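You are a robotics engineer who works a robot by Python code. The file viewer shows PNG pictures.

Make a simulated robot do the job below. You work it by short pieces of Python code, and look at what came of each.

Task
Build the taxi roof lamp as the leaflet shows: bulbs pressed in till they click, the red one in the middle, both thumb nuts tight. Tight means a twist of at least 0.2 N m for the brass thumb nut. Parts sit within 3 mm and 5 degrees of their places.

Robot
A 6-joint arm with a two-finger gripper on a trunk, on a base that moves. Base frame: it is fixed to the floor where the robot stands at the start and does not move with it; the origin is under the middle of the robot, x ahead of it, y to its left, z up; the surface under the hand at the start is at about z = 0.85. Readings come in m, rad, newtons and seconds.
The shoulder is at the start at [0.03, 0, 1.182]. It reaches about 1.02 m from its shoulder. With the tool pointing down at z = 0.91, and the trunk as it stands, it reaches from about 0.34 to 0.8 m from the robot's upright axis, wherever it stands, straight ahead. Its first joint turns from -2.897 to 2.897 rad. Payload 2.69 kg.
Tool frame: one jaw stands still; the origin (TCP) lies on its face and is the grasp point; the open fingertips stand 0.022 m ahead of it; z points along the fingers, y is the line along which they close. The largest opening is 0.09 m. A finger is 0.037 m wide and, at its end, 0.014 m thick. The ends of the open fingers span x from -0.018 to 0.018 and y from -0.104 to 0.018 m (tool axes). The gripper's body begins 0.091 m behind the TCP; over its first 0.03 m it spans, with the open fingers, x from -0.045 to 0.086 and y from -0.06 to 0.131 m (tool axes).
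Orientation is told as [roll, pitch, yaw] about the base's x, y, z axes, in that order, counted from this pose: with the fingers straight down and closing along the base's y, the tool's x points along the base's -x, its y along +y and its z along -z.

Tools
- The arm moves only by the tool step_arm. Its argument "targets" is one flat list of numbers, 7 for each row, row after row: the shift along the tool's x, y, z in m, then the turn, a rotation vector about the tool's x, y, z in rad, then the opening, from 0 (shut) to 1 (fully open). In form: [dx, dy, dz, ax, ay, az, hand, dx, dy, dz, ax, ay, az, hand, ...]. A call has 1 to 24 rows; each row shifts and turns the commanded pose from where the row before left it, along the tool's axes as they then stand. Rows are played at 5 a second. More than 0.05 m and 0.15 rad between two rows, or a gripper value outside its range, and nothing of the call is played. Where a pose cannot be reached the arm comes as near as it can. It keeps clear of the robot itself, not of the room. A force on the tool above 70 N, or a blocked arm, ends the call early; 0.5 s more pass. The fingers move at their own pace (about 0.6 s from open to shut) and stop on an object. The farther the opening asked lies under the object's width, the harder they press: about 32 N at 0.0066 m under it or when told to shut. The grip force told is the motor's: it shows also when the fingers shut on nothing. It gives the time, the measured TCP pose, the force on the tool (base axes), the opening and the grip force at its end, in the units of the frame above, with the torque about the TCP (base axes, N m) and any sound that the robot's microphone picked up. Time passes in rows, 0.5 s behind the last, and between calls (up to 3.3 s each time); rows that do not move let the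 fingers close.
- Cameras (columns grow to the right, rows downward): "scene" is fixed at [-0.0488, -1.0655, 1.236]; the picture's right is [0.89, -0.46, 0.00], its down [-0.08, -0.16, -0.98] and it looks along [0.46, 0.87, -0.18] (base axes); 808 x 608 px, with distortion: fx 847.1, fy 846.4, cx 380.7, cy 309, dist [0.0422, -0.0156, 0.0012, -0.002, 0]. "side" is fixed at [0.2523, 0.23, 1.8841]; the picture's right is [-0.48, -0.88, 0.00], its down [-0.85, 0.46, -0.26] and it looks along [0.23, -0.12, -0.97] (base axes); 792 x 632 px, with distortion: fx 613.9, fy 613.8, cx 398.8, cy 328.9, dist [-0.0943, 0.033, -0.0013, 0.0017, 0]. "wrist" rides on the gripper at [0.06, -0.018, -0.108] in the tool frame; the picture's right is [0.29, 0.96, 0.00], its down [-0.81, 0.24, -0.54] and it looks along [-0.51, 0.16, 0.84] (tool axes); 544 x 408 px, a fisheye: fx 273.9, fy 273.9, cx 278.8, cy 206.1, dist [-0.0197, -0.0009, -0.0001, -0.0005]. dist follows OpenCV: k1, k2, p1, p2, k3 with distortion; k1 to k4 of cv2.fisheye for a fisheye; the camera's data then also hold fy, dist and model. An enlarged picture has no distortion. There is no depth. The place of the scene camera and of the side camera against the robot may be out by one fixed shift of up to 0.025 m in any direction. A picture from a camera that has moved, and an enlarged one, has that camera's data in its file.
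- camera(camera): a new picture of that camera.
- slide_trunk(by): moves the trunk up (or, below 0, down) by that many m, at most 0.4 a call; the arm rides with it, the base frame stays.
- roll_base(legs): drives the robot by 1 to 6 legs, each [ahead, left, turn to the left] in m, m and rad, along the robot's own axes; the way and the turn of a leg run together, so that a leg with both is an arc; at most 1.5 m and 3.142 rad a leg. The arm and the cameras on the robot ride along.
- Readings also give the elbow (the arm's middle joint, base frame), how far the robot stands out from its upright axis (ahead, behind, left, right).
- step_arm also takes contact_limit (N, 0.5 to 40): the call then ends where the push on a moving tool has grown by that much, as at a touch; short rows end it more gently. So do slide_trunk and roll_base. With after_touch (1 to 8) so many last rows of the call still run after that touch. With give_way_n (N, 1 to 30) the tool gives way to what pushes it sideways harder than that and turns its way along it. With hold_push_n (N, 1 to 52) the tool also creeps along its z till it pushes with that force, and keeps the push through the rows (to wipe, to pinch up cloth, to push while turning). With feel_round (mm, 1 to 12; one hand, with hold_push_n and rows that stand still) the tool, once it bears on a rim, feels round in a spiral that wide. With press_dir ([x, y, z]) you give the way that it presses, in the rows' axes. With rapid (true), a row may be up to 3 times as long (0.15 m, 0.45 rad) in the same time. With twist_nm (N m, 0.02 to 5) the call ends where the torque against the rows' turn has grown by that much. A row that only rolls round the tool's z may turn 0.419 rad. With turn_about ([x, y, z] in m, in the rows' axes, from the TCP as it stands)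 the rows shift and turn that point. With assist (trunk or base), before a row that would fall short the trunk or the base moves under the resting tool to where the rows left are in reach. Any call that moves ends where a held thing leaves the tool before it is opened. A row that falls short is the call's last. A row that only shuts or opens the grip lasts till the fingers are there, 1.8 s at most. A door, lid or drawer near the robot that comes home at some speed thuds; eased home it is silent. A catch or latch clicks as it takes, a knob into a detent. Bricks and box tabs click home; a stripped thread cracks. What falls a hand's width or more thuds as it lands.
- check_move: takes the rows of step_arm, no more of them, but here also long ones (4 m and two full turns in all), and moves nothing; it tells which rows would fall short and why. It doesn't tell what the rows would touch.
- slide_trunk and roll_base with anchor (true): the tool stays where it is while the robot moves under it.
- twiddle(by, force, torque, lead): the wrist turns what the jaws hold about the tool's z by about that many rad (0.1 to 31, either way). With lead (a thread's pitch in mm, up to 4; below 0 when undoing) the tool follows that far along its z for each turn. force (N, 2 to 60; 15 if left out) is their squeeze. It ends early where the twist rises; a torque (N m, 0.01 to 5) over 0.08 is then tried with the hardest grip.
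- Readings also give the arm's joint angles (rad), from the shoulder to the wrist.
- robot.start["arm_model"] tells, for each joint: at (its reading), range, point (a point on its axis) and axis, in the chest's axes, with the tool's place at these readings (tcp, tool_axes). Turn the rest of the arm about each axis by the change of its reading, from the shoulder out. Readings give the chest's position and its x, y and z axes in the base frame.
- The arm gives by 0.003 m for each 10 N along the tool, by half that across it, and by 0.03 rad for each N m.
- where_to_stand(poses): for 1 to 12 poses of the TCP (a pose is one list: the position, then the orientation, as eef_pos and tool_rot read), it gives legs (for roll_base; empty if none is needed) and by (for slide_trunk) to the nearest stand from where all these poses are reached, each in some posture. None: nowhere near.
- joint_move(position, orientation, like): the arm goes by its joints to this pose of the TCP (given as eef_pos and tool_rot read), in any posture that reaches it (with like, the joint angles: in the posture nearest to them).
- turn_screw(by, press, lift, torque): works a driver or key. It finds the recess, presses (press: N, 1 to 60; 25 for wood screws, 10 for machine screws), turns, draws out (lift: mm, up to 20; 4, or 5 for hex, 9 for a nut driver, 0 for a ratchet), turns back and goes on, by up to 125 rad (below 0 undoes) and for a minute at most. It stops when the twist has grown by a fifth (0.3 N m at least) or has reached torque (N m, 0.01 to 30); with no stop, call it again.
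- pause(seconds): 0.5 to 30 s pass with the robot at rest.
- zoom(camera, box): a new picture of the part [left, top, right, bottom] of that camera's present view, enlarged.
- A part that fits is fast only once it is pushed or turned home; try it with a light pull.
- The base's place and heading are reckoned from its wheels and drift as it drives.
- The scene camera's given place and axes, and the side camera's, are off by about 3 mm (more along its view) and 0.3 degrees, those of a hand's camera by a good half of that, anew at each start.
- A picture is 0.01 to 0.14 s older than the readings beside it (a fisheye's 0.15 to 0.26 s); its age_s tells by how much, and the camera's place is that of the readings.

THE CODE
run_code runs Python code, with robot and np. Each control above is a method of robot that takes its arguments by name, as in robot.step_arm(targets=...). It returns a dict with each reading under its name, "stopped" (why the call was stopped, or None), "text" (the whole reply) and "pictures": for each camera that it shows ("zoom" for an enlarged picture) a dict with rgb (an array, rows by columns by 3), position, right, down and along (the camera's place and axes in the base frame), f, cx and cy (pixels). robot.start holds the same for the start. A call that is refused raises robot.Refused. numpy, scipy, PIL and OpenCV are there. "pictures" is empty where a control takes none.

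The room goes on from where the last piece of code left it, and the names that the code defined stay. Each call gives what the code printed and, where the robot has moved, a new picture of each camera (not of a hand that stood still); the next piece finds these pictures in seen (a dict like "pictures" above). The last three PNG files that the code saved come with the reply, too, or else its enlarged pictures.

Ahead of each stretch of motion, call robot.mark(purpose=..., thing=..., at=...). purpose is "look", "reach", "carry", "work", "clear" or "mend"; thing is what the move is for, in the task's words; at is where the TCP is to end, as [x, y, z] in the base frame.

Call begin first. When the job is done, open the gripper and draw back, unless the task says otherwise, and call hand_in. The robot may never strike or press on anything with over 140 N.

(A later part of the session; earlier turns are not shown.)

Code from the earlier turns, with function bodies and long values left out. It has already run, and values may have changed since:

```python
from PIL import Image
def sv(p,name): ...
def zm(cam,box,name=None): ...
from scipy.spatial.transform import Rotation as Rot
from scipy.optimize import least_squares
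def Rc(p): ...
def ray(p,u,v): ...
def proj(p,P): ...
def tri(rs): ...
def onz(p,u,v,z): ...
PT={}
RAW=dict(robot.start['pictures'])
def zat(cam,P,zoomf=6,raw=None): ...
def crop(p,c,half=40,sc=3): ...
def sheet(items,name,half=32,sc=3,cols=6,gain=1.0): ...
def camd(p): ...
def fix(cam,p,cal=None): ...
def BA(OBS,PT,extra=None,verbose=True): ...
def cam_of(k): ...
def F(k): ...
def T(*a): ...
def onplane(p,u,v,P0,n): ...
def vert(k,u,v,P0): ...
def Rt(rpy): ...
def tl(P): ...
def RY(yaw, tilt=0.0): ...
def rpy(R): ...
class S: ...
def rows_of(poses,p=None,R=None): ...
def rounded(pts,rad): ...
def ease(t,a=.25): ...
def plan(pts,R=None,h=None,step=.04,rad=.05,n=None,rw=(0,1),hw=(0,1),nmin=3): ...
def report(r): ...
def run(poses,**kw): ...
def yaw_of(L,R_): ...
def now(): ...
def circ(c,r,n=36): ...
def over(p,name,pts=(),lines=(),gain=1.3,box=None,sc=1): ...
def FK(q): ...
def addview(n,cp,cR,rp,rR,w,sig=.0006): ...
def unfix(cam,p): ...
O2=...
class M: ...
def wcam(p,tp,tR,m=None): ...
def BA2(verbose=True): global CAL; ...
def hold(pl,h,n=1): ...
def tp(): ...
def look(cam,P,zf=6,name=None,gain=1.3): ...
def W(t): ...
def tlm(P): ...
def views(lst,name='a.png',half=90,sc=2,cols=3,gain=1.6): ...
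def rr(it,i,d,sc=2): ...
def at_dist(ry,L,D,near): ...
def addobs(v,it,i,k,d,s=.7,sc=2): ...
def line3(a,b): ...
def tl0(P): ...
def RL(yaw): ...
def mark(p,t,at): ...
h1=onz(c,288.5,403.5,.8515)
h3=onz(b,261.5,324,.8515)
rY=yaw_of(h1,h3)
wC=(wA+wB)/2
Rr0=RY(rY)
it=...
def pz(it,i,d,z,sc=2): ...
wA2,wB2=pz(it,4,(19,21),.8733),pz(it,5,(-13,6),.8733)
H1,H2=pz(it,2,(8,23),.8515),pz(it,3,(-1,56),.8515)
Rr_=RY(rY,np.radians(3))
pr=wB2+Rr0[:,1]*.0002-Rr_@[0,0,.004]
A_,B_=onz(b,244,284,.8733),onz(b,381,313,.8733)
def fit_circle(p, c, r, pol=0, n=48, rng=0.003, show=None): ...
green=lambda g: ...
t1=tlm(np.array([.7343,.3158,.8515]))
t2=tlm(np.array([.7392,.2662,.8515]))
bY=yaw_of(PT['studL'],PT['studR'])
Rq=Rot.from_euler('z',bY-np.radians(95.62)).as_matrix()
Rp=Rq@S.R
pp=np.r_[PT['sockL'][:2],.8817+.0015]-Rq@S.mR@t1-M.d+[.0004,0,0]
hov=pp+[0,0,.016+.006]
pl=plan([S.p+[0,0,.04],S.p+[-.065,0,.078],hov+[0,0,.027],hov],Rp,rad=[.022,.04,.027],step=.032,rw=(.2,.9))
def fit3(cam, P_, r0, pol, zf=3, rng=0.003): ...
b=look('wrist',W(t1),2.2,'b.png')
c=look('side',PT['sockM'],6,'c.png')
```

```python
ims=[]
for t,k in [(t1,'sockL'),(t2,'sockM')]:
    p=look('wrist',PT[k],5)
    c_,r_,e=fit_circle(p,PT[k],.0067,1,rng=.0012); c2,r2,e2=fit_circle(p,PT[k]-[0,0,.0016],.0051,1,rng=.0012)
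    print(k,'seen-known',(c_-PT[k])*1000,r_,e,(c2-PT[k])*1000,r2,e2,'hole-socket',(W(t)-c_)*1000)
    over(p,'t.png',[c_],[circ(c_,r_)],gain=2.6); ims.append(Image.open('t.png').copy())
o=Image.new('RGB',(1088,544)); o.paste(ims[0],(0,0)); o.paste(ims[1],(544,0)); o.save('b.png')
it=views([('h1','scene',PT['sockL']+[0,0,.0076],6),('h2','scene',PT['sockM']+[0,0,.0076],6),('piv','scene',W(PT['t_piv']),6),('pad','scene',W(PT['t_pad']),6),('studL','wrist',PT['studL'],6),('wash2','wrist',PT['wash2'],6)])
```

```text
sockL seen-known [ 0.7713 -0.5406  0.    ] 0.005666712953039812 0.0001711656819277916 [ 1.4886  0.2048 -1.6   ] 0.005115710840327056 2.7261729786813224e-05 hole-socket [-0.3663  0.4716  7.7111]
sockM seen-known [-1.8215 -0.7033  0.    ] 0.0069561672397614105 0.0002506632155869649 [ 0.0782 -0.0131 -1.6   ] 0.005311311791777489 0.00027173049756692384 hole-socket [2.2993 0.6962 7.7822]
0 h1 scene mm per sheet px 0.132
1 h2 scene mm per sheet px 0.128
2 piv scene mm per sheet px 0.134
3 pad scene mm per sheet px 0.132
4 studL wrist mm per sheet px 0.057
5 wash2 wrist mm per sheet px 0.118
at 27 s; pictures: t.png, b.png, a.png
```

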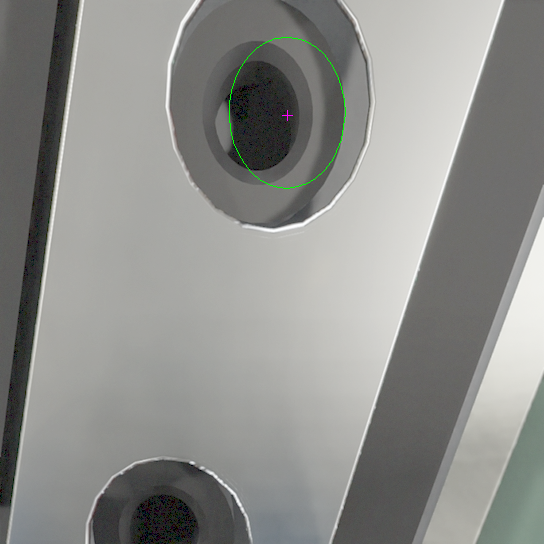

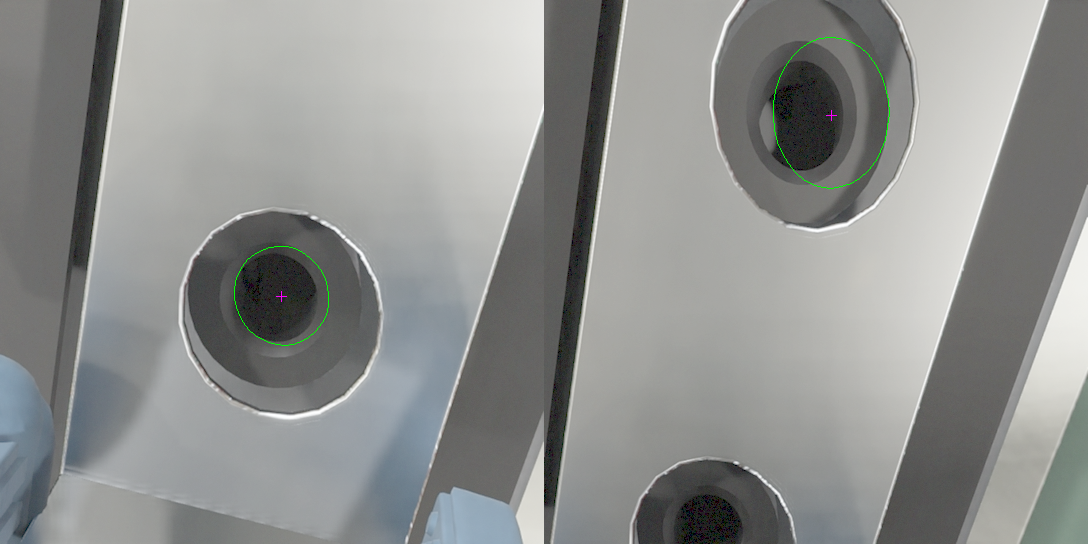

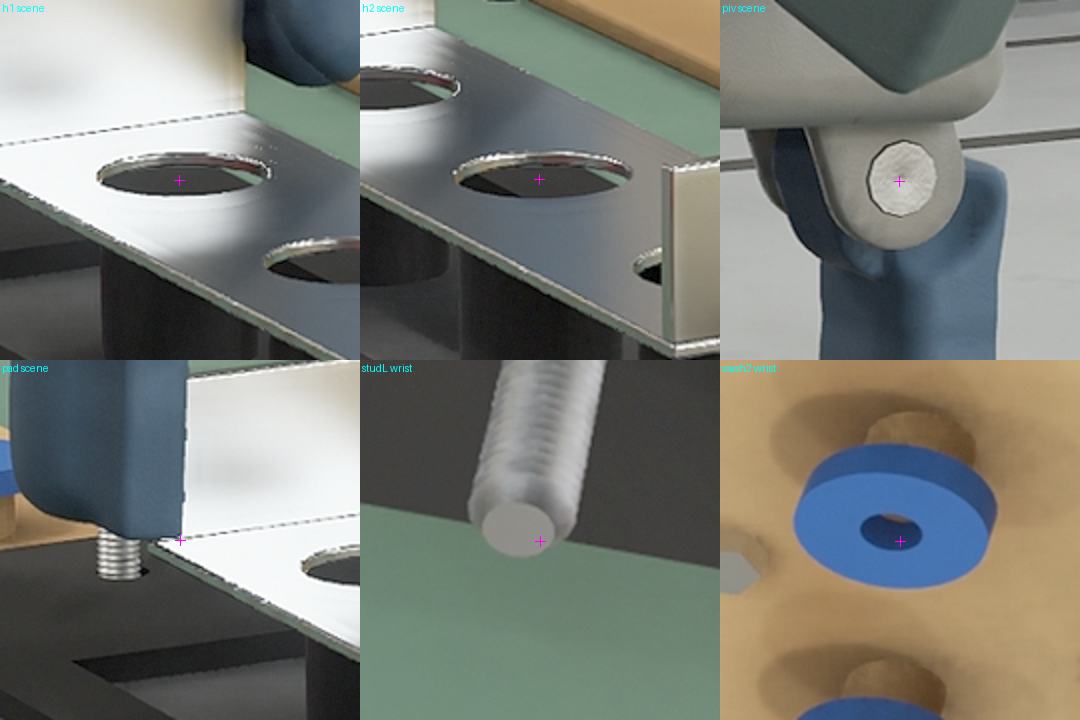

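```python
r=robot.pause(seconds=0.5); report(r); now()
def sock_fit(k,zf=5,guess=None):
    p=look('wrist',PT[k],zf); best=None
    for dx in (-.001,0,.001):
        for dy in (-.001,0,.001):
            q=dict(p); q['rgb']=np.sqrt(np.clip(p['rgb'],0,60)/60.)*255
            c2,r2,e2=fit_circle(q,PT[k]+[dx,dy,-.0016],.0051,1,rng=.001)
            sc_=e2+abs(r2-.0051)*.2
            if best is None or sc_<best[0]: best=(sc_,c2,r2,e2)
    return best[1]+[0,0,.0016],best[2],best[3],p
ims=[]
for t,k in [(t1,'sockL'),(t2,'sockM')]:
    c_,r_,e,p=sock_fit(k)
    print(k,'seen-known',(c_-PT[k])*1000,r_,e,'hole-socket',(W(t)-c_)*1000)
    over(p,'t.png',[c_],[circ(c_,.0067)],gain=2.6); ims.append(Image.open('t.png').copy())
o=Image.new('RGB',(1088,544)); o.paste(ims[0],(0,0)); o.paste(ims[1],(544,0)); o.save('t.png')
it=views([('h1','scene',PT['sockL']+[0,0,.0076],6),('h2','scene',PT['sockM']+[0,0,.0076],6),('piv','scene',W(PT['t_piv']),6),('pad','scene',W(PT['t_pad']),6),('studL','wrist',PT['studL'],6),('wash2','wrist',PT['wash2'],6)])
```

```text
clock: 27.6
eef_pos: [0.4468, 0.1459, 0.9311]
tool_rot: [0.054, 0.003, 1.599]
ft_force: [0.2, -0.9, -0.5]
mean force: [-0.2, -0.08, -0.56]
torque: [0.02, 0.0, 0.02]
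opening: 0.0429
grip_force: 31.4
joint angles: [-0.328, 0.593, 0.0, 2.122, 0.031, 0.475, -1.299]
elbow: [0.2774, 0.084, 1.4991]
trunk travel left (down, up): [-0.251, 0.289]
robot x, y, heading: [-0.0011, -0.0024, -0.005]
stands out: [0.517, 0.27, 0.27, 0.27]
chest position: [0.0036, 0.0017, 1.1814]
chest axes: [[1.0, 0.0, -0.0028], [0.0, 1.0, -0.0008], [0.0028, 0.0008, 1.0]]
  meas-cmd mm [0.5316 1.759  0.5256] rot mrad [-3.0465  1.552  -1.9004]
sockL seen-known [-0.2909 -0.1109  0.    ] 0.005111798955529072 2.0970350936420478e-05 hole-socket [ 0.6149 -0.0304  7.7177]
sockM seen-known [-0.3028 -0.0545  0.    ] 0.005115964443407534 5.7380161129650525e-06 hole-socket [ 0.5999 -0.028   7.8385]
0 h1 scene mm per sheet px 0.132
1 h2 scene mm per sheet px 0.128
2 piv scene mm per sheet px 0.133
3 pad scene mm per sheet px 0.132
4 studL wrist mm per sheet px 0.057
5 wash2 wrist mm per sheet px 0.118
at 28 s; pictures: scene, wrist, side, t.png, a.png
```

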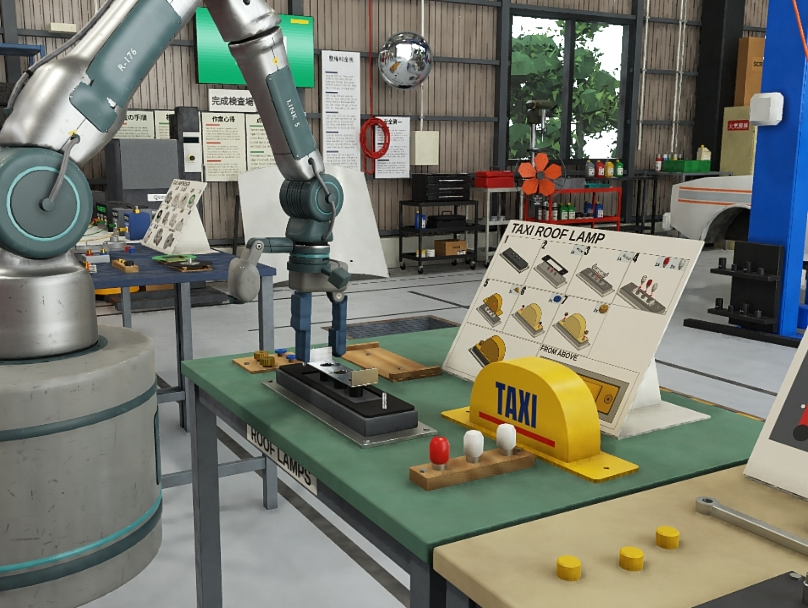

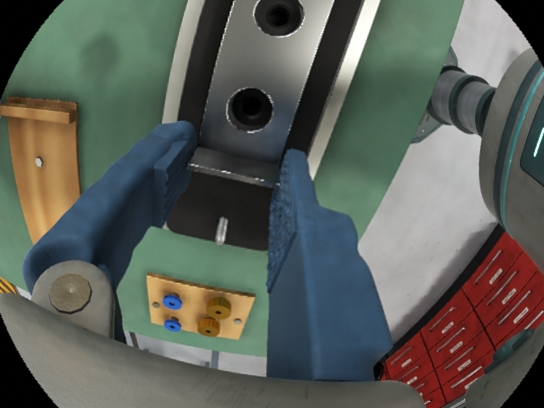

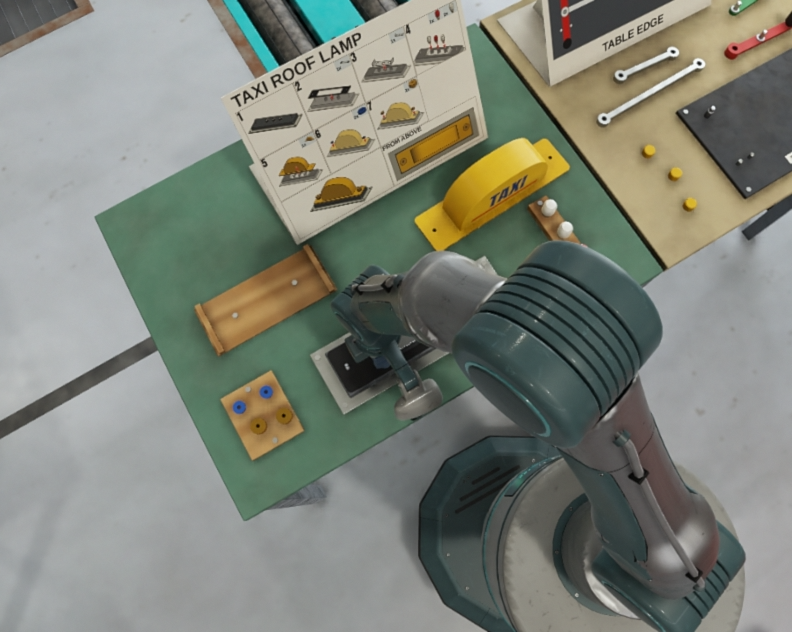

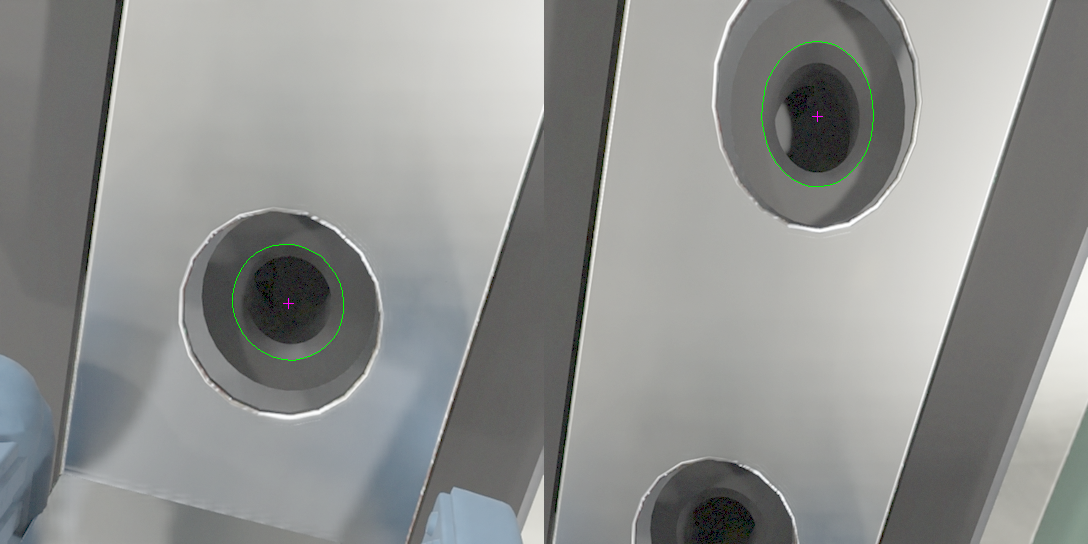

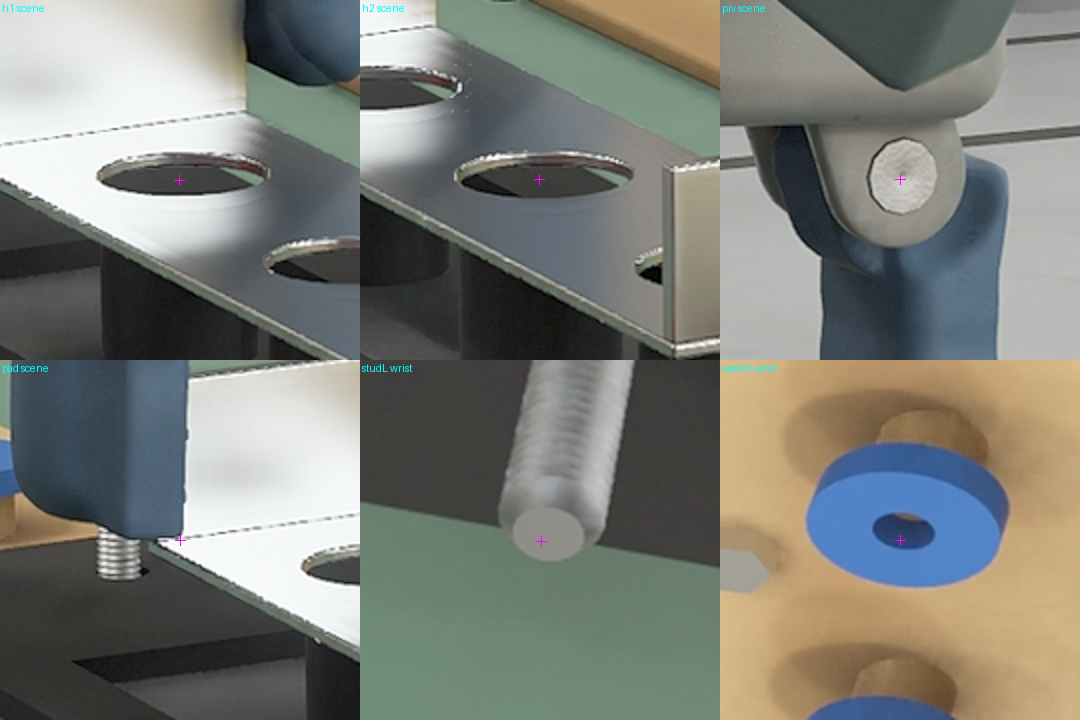

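```python
addview(4,S.p,S.R,S.mp,S.mR,RAW['wrist'],sig=.0006)
for i,k,d,s in [(2,'t_piv',(2,-3.5),.8),(3,'t_pad',(2,-3),1.5),(4,'studL',(7,-7),1.),(5,'wash2',(3.5,-10),1.)]: addobs(4,it,i,k,d,s)
for k in ('sockL','sockM'):
    c_,r_,e,p=sock_fit(k); O2.append(('wrist',camd(p),k,proj(p,c_),.7,4))
p0=S.p.copy(); c=np.array([-.0004,0,0])
pl=[(p0+c+[0,0,-dz],S.R,S.h) for dz in [.001,.003,.005,.007,.009,.012,.015,.018,.020,.0215,.0225]]
r=run(pl,contact_limit=2.5)
now()
a=look('scene',PT['sockM'],6,'b.png')
it=views([('piv','scene',W(PT['t_piv']),6),('pad','scene',W(PT['t_pad']),6),('studL','wrist',PT['studL'],6)])
```

```text
clock: 30.0
eef_pos: [0.4459, 0.1458, 0.9102]
tool_rot: [0.054, 0.003, 1.599]
ft_force: [0.2, -0.4, 0.6]
torque: [0.04, 0.02, 0.02]
opening: 0.0429
grip_force: 32.4
joint angles: [-0.33, 0.644, 0.0, 2.121, 0.033, 0.426, -1.3]
elbow: [0.292, 0.0897, 1.4841]
joints allow a turn about the tool's z of: [4.189, -1.571]
trunk travel left (down, up): [-0.251, 0.289]
robot x, y, heading: [-0.0011, -0.0024, -0.005]
stands out: [0.516, 0.27, 0.27, 0.27]
chest position: [0.0038, 0.0018, 1.1814]
chest axes: [[1.0, 0.0, -0.003], [0.0, 1.0, -0.0009], [0.003, 0.0009, 1.0]]
  meas-cmd mm [0.0316 1.659  2.1256] rot mrad [-3.0465  1.552  -1.9004]
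0 piv scene mm per sheet px 0.134
1 pad scene mm per sheet px 0.132
2 studL wrist mm per sheet px 0.052
at 30 s; pictures: scene, wrist, side, b.png, a.png
```

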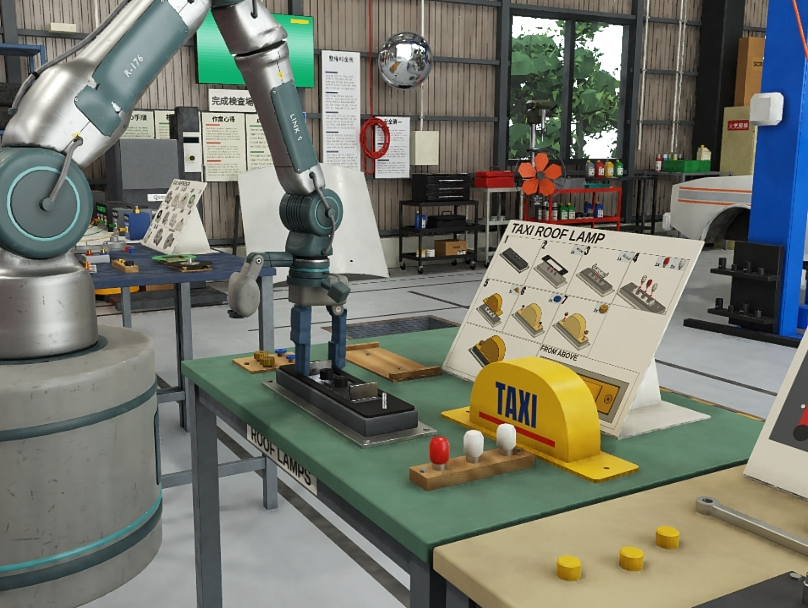

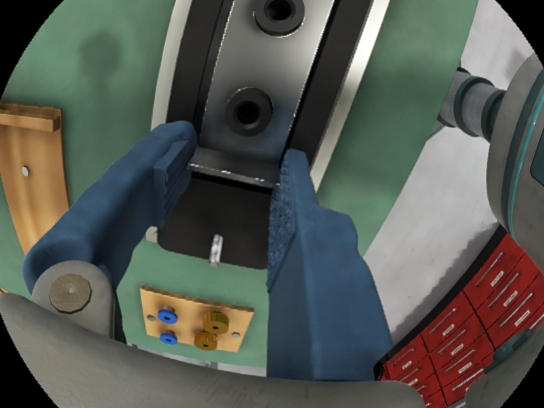

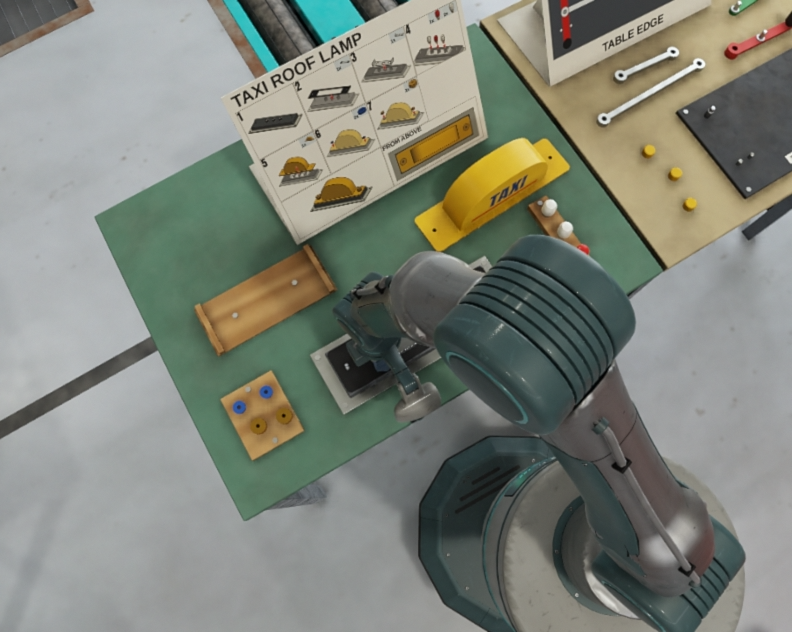

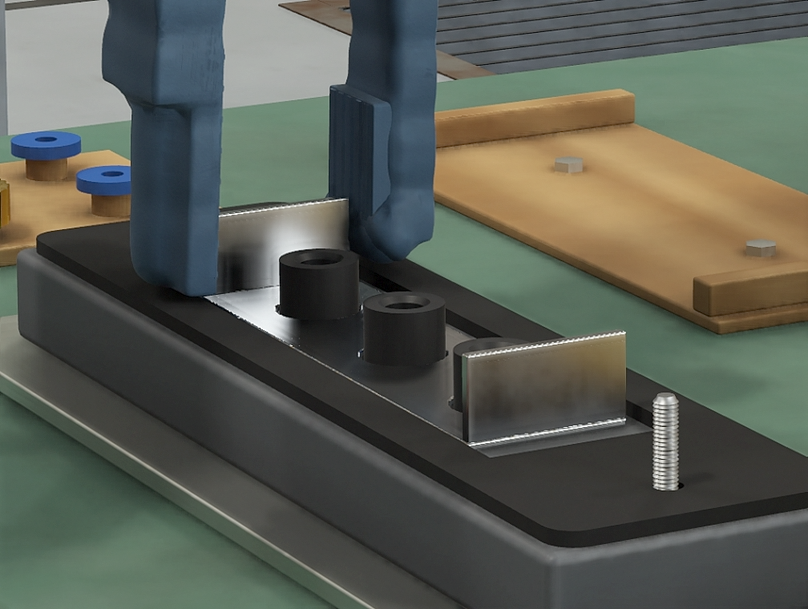

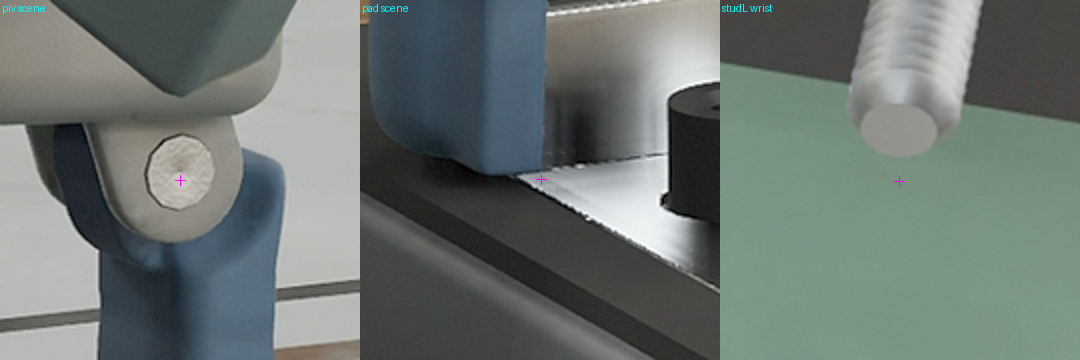

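```python
O2=[o if not (o[0]=='wrist' and o[5] in (1,2)) else o[:4]+(o[4]*5,o[5]) for o in O2]
def release(thing,h,dz,back=.002,n=3):
    up=S.p+S.R[:,1]*back+[0,0,dz]
    mark('clear',thing,up)
    pl=[(S.p,S.R,h),(S.p+S.R[:,1]*back*.7+[0,0,.001],S.R,h)]
    p0=S.p.copy(); S.p=pl[-1][0]; h0=S.h; S.h=h; pl+=plan([up],n=n); S.p=p0; S.h=h0
    return run(pl)
BA2()
bY=yaw_of(PT['studL'],PT['studR']); bC=(PT['studL']+PT['studR'])/2
r=release('reflector',.056/.09,.035)
Rk=RY(np.radians(37))
def bulb_pose(k): return np.r_[PT[k][:2],.8918]+Rk[:,1]*.0118-M.d
def reach_bulb(k,thing):
    pk=bulb_pose(k); hv=pk+Rk[:,1]*.003+[0,0,.04]
    mark('reach',thing,pk)
    top=max(S.p[2]+.02,.975)
    pl=plan([np.r_[S.p[:2]+(hv-S.p)[:2]*.08,top],np.r_[hv[:2],.97],hv],Rk,.038/.09,rad=[.025,.035],hw=(.2,.8))
    r=run(hold(pl,.038/.09,2)); now()
    return views([('piv','scene',W(PT['t_piv']),6),('pad','scene',W(PT['t_pad']),6),(k,'scene',PT[k],6),(k,'wrist',PT[k],3)],cols=4)
it=reach_bulb('wh2','white bulb')
a=look('side',PT['sockM'],4,'b.png')
```

```text
cost 19.94854378436392 140 mount [ 0.0002 -0.0003  0.0001  0.0002  0.0001  0.0003] d [0.0004 0.0009 0.0005]
 view 0 [ 0.5935 -0.154   1.1775] [ 0.7158 -0.0696 -0.6644  0.9926  0.6639  0.2135]
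 view 1 [0.6148 0.269  0.9288] [ 0.0224 -0.0479  0.4137 -0.1287 -0.3584 -0.3285]
 view 2 [0.432  0.0659 0.9322] [-0.3183 -0.2686 -0.4781 -0.0234  0.3753  0.1215]
 view 3 [0.4324 0.0675 0.9063] [-0.9873  0.4949  0.0063 -0.4243 -0.7605 -0.0034]
 view 4 [0.4468 0.145  0.9313] [0.0956 0.0153 0.2608 1.4531 0.0513 0.1877]
domeL [ 0.624  -0.0559  0.8547] [ 0.  -0.  -0.1]
domeR [ 0.6497 -0.3247  0.8548] [-0.  -0.1 -0.1]
gasL [0.6497 0.4088 0.8673] [ 0.2  0.1 -0.2]
gasR [0.6587 0.1386 0.8674] [ 0.1  0.  -0.2]
nut1 [0.4536 0.3792 0.8713] [ 0.2  0.2 -0.3]
nut2 [0.4484 0.3334 0.8713] [ 0.1  0.1 -0.2]
red [ 0.4514 -0.2538  0.9017] [-0.1 -0.  -0.1]
refL [0.7586 0.3806 0.8513] [ 0.2  0.  -0.2]
refM [0.7622 0.3307 0.8514] [ 0.2  0.  -0.2]
sockL [0.4691 0.1171 0.8974] [ 0.   0.2 -0.2]
sockM [0.4706 0.0671 0.8975] [ 0.   0.  -0.1]
sockR [0.4725 0.0172 0.8975] [ 0.   0.  -0.1]
studL [0.4662 0.2021 0.9074] [ 0.  -0.1 -0.1]
studR [ 0.4753 -0.0678  0.9074] [-0.   0.  -0.1]
t_mp [ 0.0134 -0.0739 -0.032 ] [ 0.1 -0.1 -0. ]
t_pad [0.0147 0.0003 0.022 ] [ 0.1 -0.1 -0. ]
t_piv [ 0.0123 -0.0481 -0.0827] [ 0.  -0.  -0.1]
wash1 [0.4979 0.3947 0.8673] [ 0.1  0.1 -0.2]
wash2 [0.4996 0.3427 0.8673] [ 0.2  0.1 -0.3]
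wh1 [ 0.5014 -0.252   0.9018] [-0.1 -0.  -0.1]
wh2 [ 0.5513 -0.2504  0.9017] [-0.  -0.  -0.1]
clock: 31.7
eef_pos: [0.4436, 0.1444, 0.9444]
tool_rot: [0.054, 0.003, 1.599]
ft_force: [-0.6, 0.8, 0.2]
torque: [0.01, -0.04, 0.01]
opening: 0.056
grip_force: 0.1
joint angles: [-0.33, 0.562, 0.0, 2.131, 0.028, 0.499, -1.295]
elbow: [0.2657, 0.0828, 1.5032]
joints allow a turn about the tool's z of: [4.189, -1.571]
trunk travel left (down, up): [-0.251, 0.289]
robot x, y, heading: [-0.0011, -0.0024, -0.005]
stands out: [0.519, 0.27, 0.27, 0.27]
chest position: [0.0035, 0.0016, 1.1814]
chest axes: [[1.0, 0.0, -0.0027], [0.0, 1.0, -0.0008], [0.0027, 0.0008, 1.0]]
  meas-cmd mm [-0.272   0.3191  1.2209] rot mrad [-3.0465  1.552  -1.9004]
clock: 35.8
eef_pos: [0.542, -0.238, 0.9323]
tool_rot: [0.001, -0.002, 0.647]
ft_force: [0.8, -0.1, 0.3]
mean force: [-0.26, 0.04, 0.03]
torque: [0.03, 0.0, 0.01]
opening: 0.0372
grip_force: 0.0
joint angles: [0.436, 0.754, 0.0, 1.752, 0.007, 0.632, -1.087]
elbow: [0.3083, -0.1302, 1.4504]
joints allow a turn about the tool's z of: [4.014, -1.92]
trunk travel left (down, up): [-0.251, 0.289]
robot x, y, heading: [-0.0011, -0.0024, -0.005]
stands out: [0.603, 0.27, 0.27, 0.314]
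chest position: [0.0038, -0.0023, 1.1809]
chest axes: [[1.0, 0.0, -0.0032], [0.0, 1.0, 0.0013], [0.0032, -0.0013, 1.0]]
  meas-cmd mm [-0.0283  1.4886  0.9609] rot mrad [ 2.0029 -0.9942  1.2292]
0 piv scene mm per sheet px 0.099
1 pad scene mm per sheet px 0.104
2 wh2 scene mm per sheet px 0.105
3 wh2 wrist mm per sheet px 0.105
at 36 s; pictures: scene, wrist, side, a.png, b.png
```

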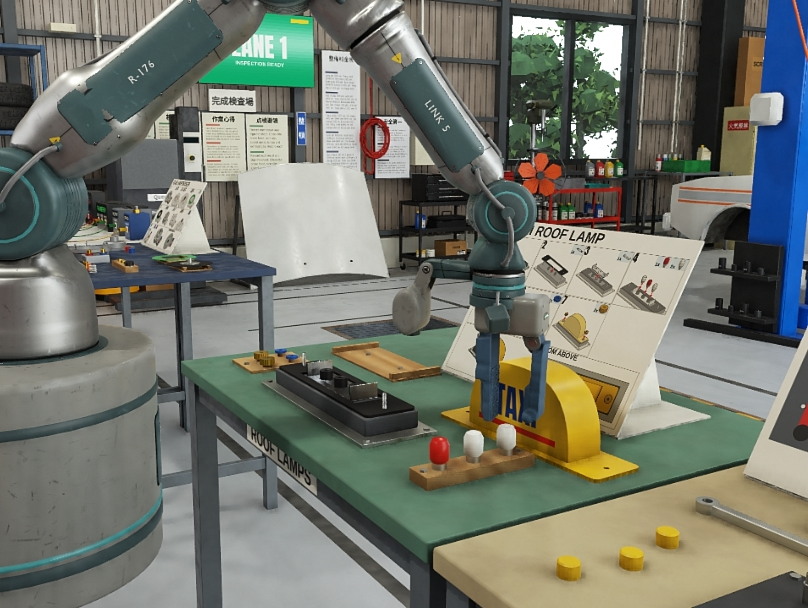

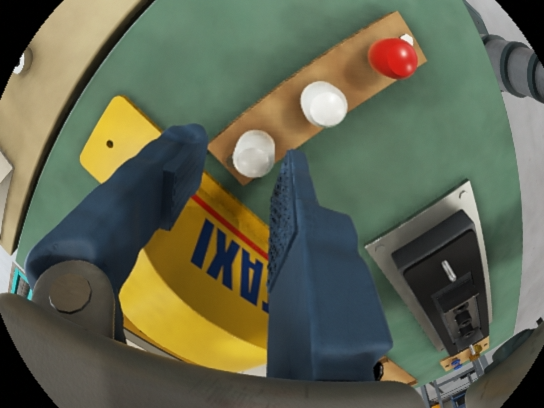

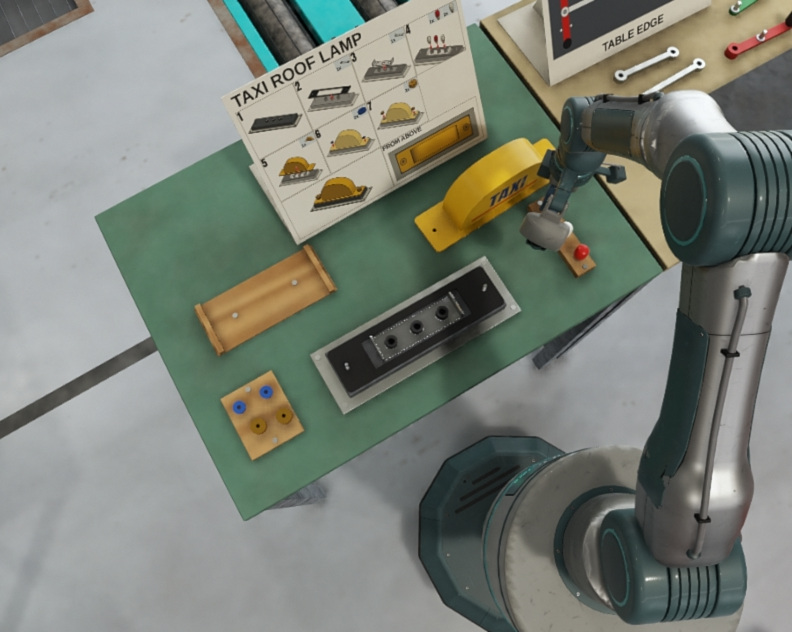

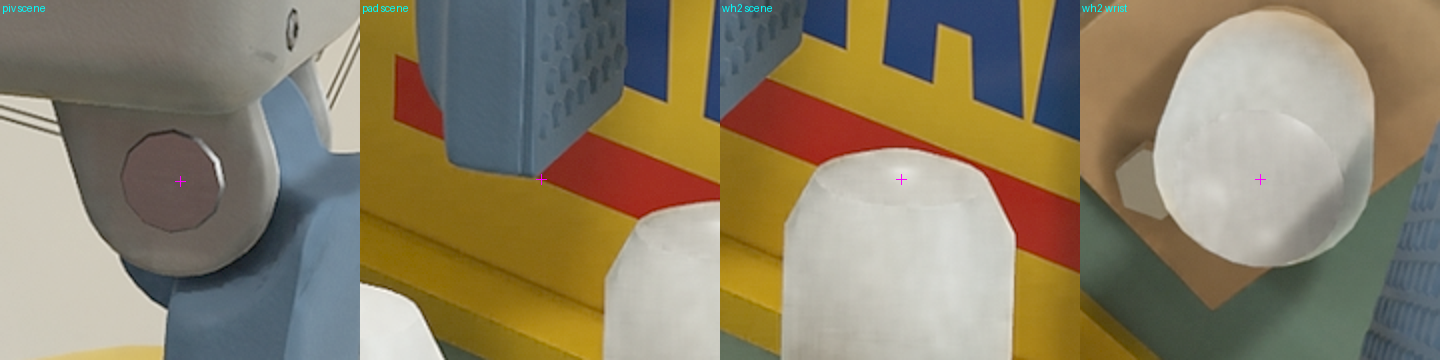

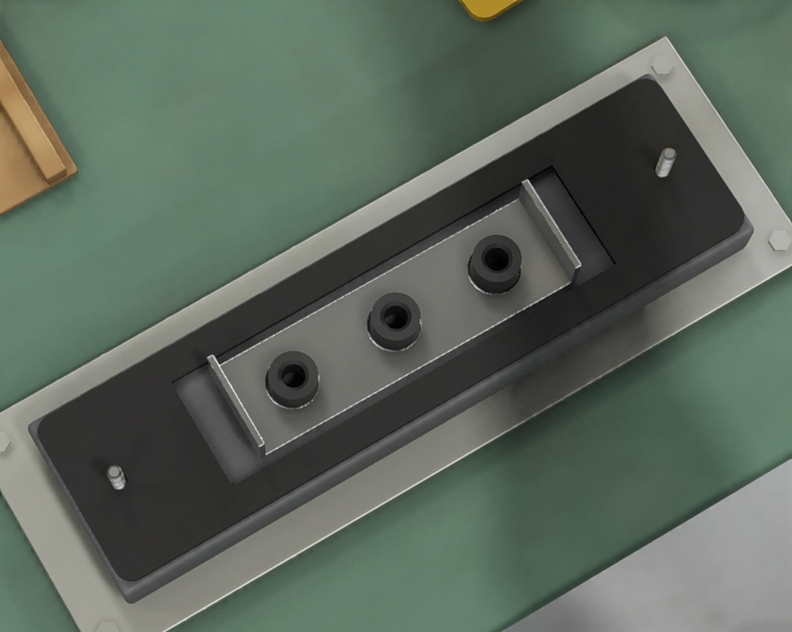

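```python
def grab_bulb(k,dy=0.):
    pk=bulb_pose(k)+Rk[:,1]*dy
    pl=plan([pk+Rk[:,1]*.0025+[0,0,.008],pk],Rk,n=5,rad=.004)
    r=run(hold(pl,.015/.09,2)); now()
    a=look('scene',PT[k],6); over(a,'a.png',[PT[k],W(PT['t_pad'])],[[PT[k]+[0,0,.01],PT[k]-[0,0,.04]]])
    b=look('wrist',PT[k],3); over(b,'b.png',[PT[k]],[circ(PT[k],.009),circ(PT[k]-[0,0,.0057],.012),circ(PT[k]-[0,0,.026],.012)],gain=.8)
    return a,b
a,b=grab_bulb('wh2',-.0004)
```

```text
clock: 38.6
eef_pos: [0.5443, -0.2407, 0.8922]
tool_rot: [0.005, -0.005, 0.644]
ft_force: [0.0, 0.1, 1.1]
mean force: [0.42, -0.03, 0.19]
torque: [-0.03, -0.02, 0.01]
opening: 0.0225
grip_force: 30.8
joint angles: [0.442, 0.834, 0.0, 1.73, 0.01, 0.578, -1.094]
elbow: [0.3255, -0.1393, 1.4243]
joints allow a turn about the tool's z of: [4.014, -1.92]
trunk travel left (down, up): [-0.251, 0.289]
robot x, y, heading: [-0.0011, -0.0024, -0.005]
stands out: [0.606, 0.27, 0.27, 0.317]
chest position: [0.0038, -0.0024, 1.181]
chest axes: [[1.0, 0.0, -0.0032], [0.0, 1.0, 0.0013], [0.0032, -0.0013, 1.0]]
  meas-cmd mm [0.2255 1.504  0.8609] rot mrad [ 7.0014 -0.9903 -1.7593]
at 39 s; pictures: scene, wrist, side, a.png, b.png
```

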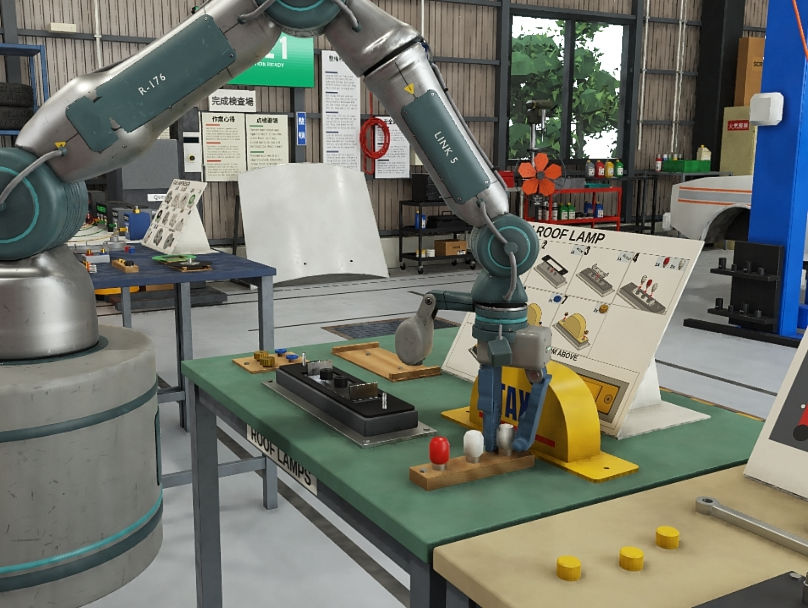

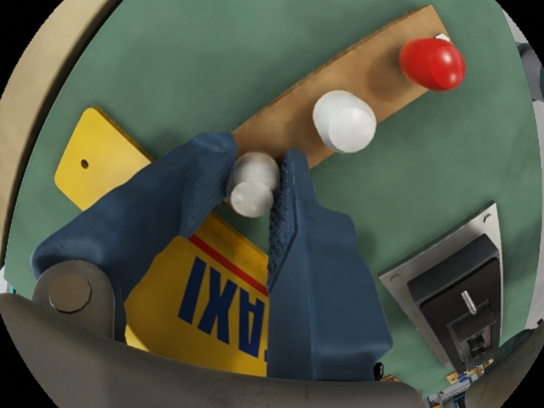

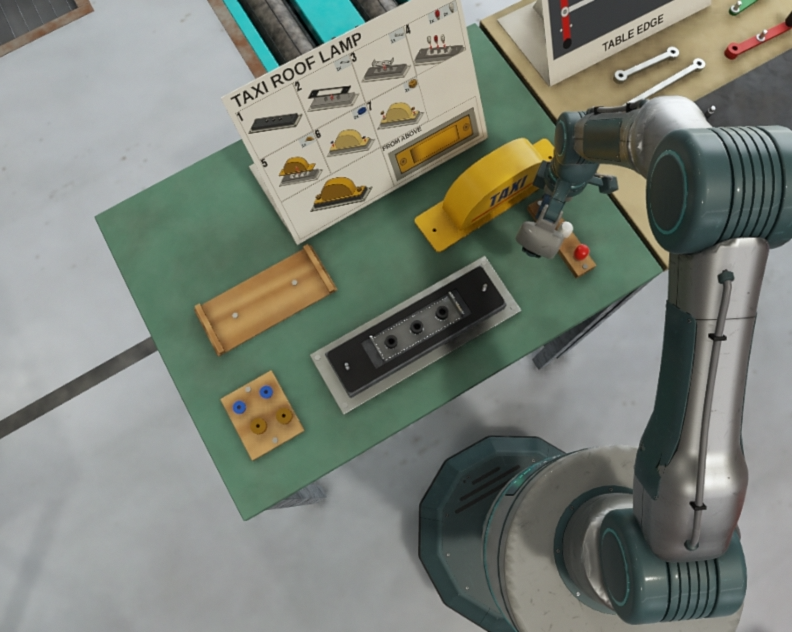

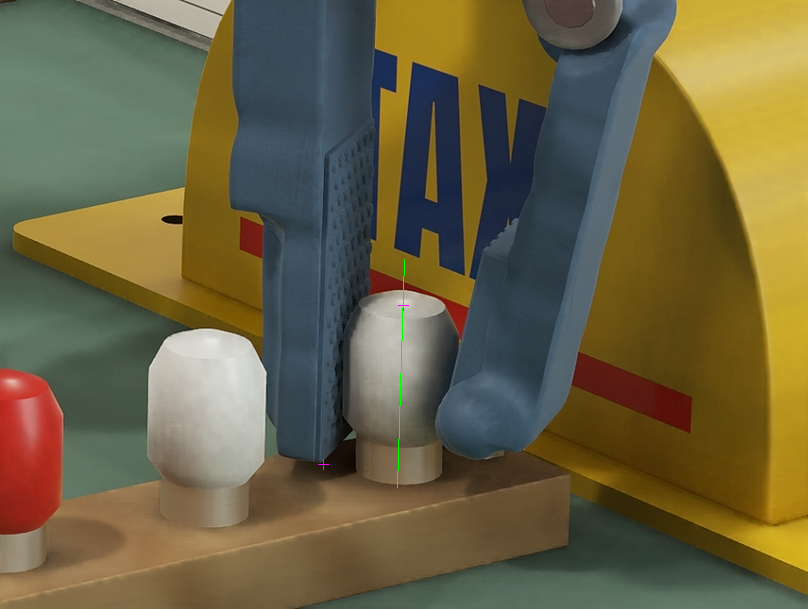

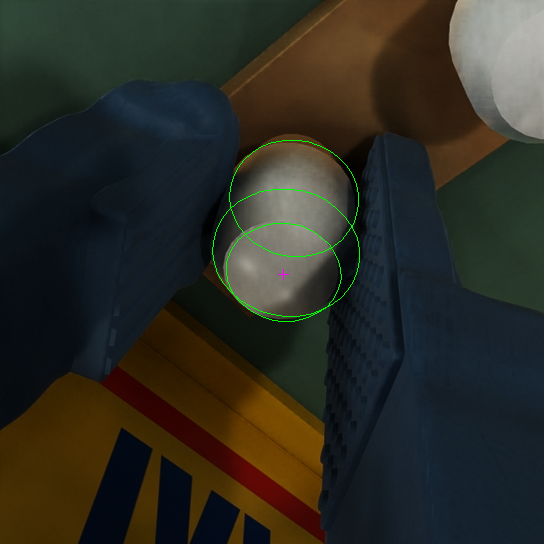

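```python
Rs_=RY(bY)
def carry_bulb(k,thing,zh=.9435):
    ps=np.r_[PT[k][:2],.9245]+Rs_[:,1]*.012-M.d; hv=np.r_[ps[:2],zh-M.d[2]]
    mark('carry',thing,ps)
    pl=plan([S.p+[0,0,.085],hv+[0,0,.034],hv],Rs_,rad=[.05,.03],step=.032,rw=(.25,.88))
    r=run(hold(pl,S.h,3)); now()
    a=look('scene',PT[k]+[0,0,.02],6); c=proj(a,PT[k]+[0,0,.025]).round().astype(int)
    over(a,'a.png',[PT[k],W(PT['t_pad'])],[[PT[k],PT[k]+[0,0,.06]]],box=(c[0]-130,c[1]-150,c[0]+130,c[1]+150),sc=3,gain=1.6)
    b=look('wrist',W([0,-.012,.02]),4); B=lambda z:W([0,-.012,z])
    over(b,'b.png',[PT[k]],[circ(B(-.0099),.009),circ(B(.0163),.012),circ(PT[k],.0105)],gain=1.6,sc=1.5)
    for kk in ('sockL','sockM','sockR'):
        if PT[kk][1]<PT[k][1]-.01 and PT[kk][1]>PT[k][1]-.06:
            c_,r_,e,p=sock_fit(kk); print(kk,'seen-known',(c_-PT[kk])*1000,r_,e)
    return a,b,c
a,b,c=carry_bulb('sockL','white bulb')
```

```text
clock: 44.1
eef_pos: [0.4564, 0.1164, 0.944]
tool_rot: [-0.003, -0.001, 1.603]
ft_force: [-0.8, -0.3, -0.4]
mean force: [-0.02, 0.03, -0.23]
torque: [0.03, -0.06, -0.01]
opening: 0.0225
grip_force: 31.4
joint angles: [-0.269, 0.55, 0.0, 2.161, -0.003, 0.426, -1.33]
elbow: [0.2678, 0.0665, 1.5109]
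joints allow a turn about the tool's z of: [4.363, -1.571]
trunk travel left (down, up): [-0.251, 0.289]
robot x, y, heading: [-0.0011, -0.0024, -0.005]
stands out: [0.516, 0.27, 0.27, 0.27]
chest position: [0.0036, 0.0009, 1.181]
chest axes: [[1.0, 0.0, -0.0028], [0.0, 1.0, -0.0006], [0.0028, 0.0006, 1.0]]
  meas-cmd mm [-0.2689  0.5505  0.9609] rot mrad [ 1.0984 -2.9654 -1.5884]
sockM seen-known [ 0.738  -0.6012  0.    ] 0.005115951337800554 2.1284230161836958e-05
at 44 s; pictures: scene, wrist, side, a.png, b.png
```

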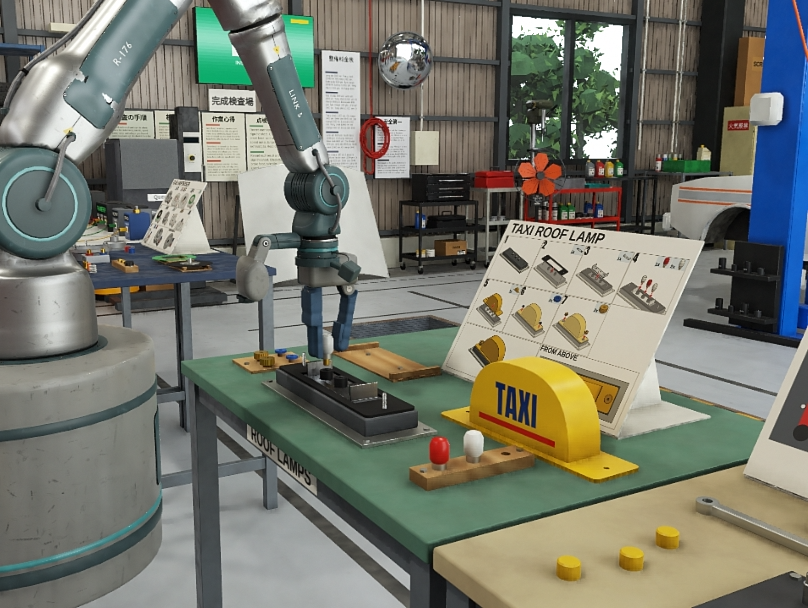

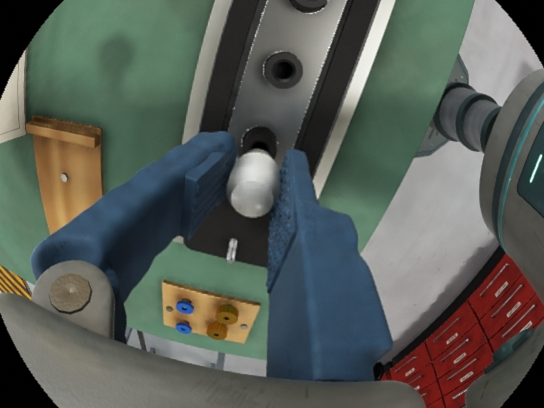

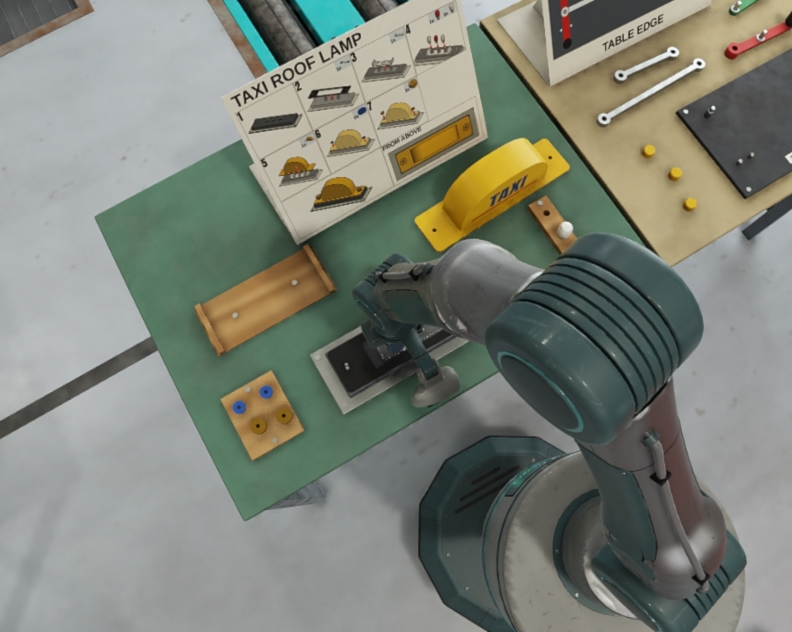

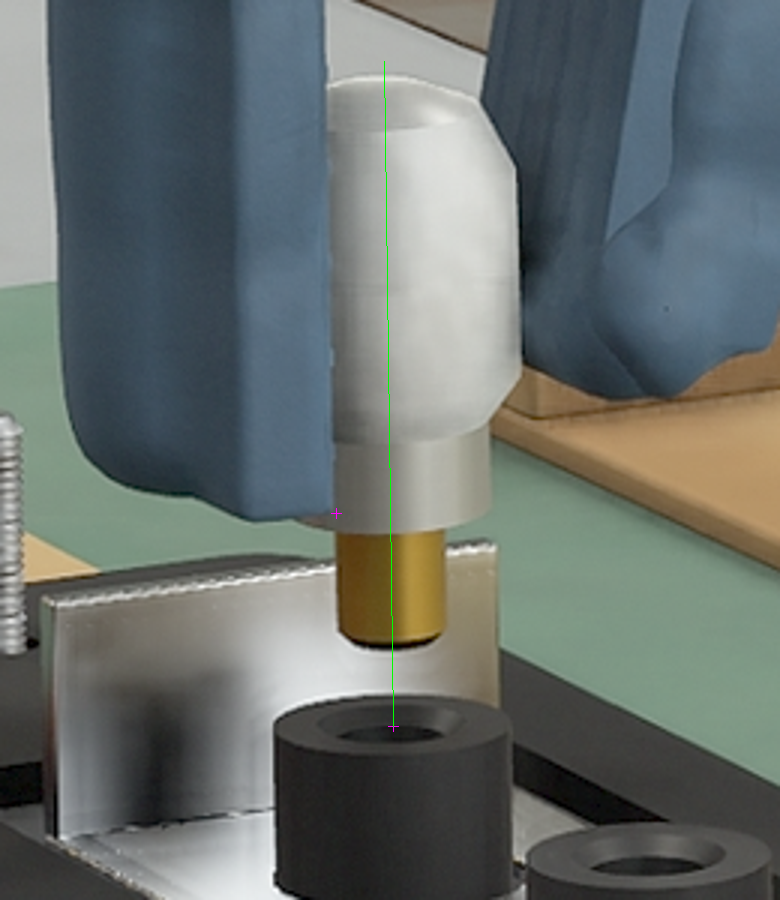

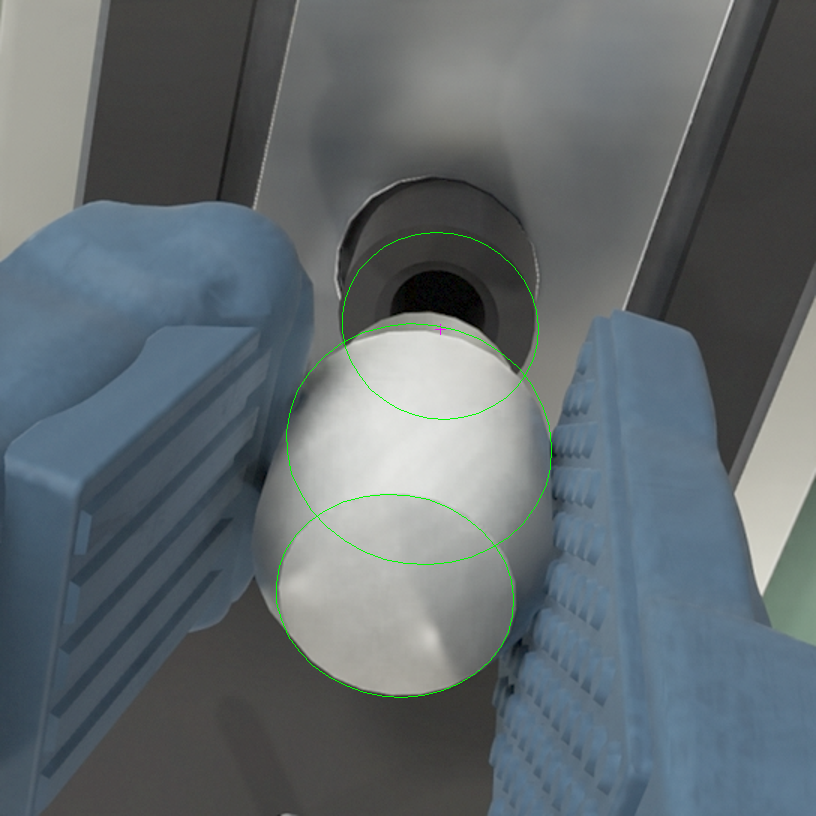

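```python
p0=S.p.copy(); c=np.array([.0003,-.0004,0])
mark('work','white bulb',p0+[0,0,-.0205])
pl=[(p0+c+[0,0,-dz],S.R,S.h) for dz in [.003,.007,.011,.015,.018,.020,.022,.0235,.025]]
r=run(hold(pl,S.h,1),contact_limit=20)
now()
def bulbview(k,name='a.png'):
    a=look('scene',PT[k]+[0,0,.02],6); c=proj(a,PT[k]+[0,0,.02]).round().astype(int)
    over(a,name,[PT[k],W(PT['t_pad'])],[[PT[k],PT[k]+[0,0,.06]]],box=(c[0]-130,c[1]-150,c[0]+130,c[1]+150),sc=3,gain=1.6)
bulbview('sockL')
```

```text
clock: 46.2
eef_pos: [0.4581, 0.1183, 0.9237]
tool_rot: [-0.005, -0.001, 1.603]
ft_force: [-4.0, 1.5, 14.5]
torque: [0.0, 0.0, 0.02]
opening: 0.0225
grip_force: 30.9
joint angles: [-0.269, 0.599, 0.0, 2.154, -0.003, 0.384, -1.332]
elbow: [0.2812, 0.0689, 1.4966]
joints allow a turn about the tool's z of: [4.363, -1.571]
trunk travel left (down, up): [-0.251, 0.289]
robot x, y, heading: [-0.0011, -0.0024, -0.005]
stands out: [0.517, 0.27, 0.27, 0.27]
chest position: [0.0012, 0.0003, 1.1816]
chest axes: [[1.0, 0.0, -0.0015], [0.0, 1.0, -0.0006], [0.0015, 0.0006, 1.0]]
heard: snap
  meas-cmd mm [1.1311 2.8505 5.6609] rot mrad [ 1.1644 -4.9643 -1.5894]
at 46 s; pictures: scene, wrist, side, a.png
```

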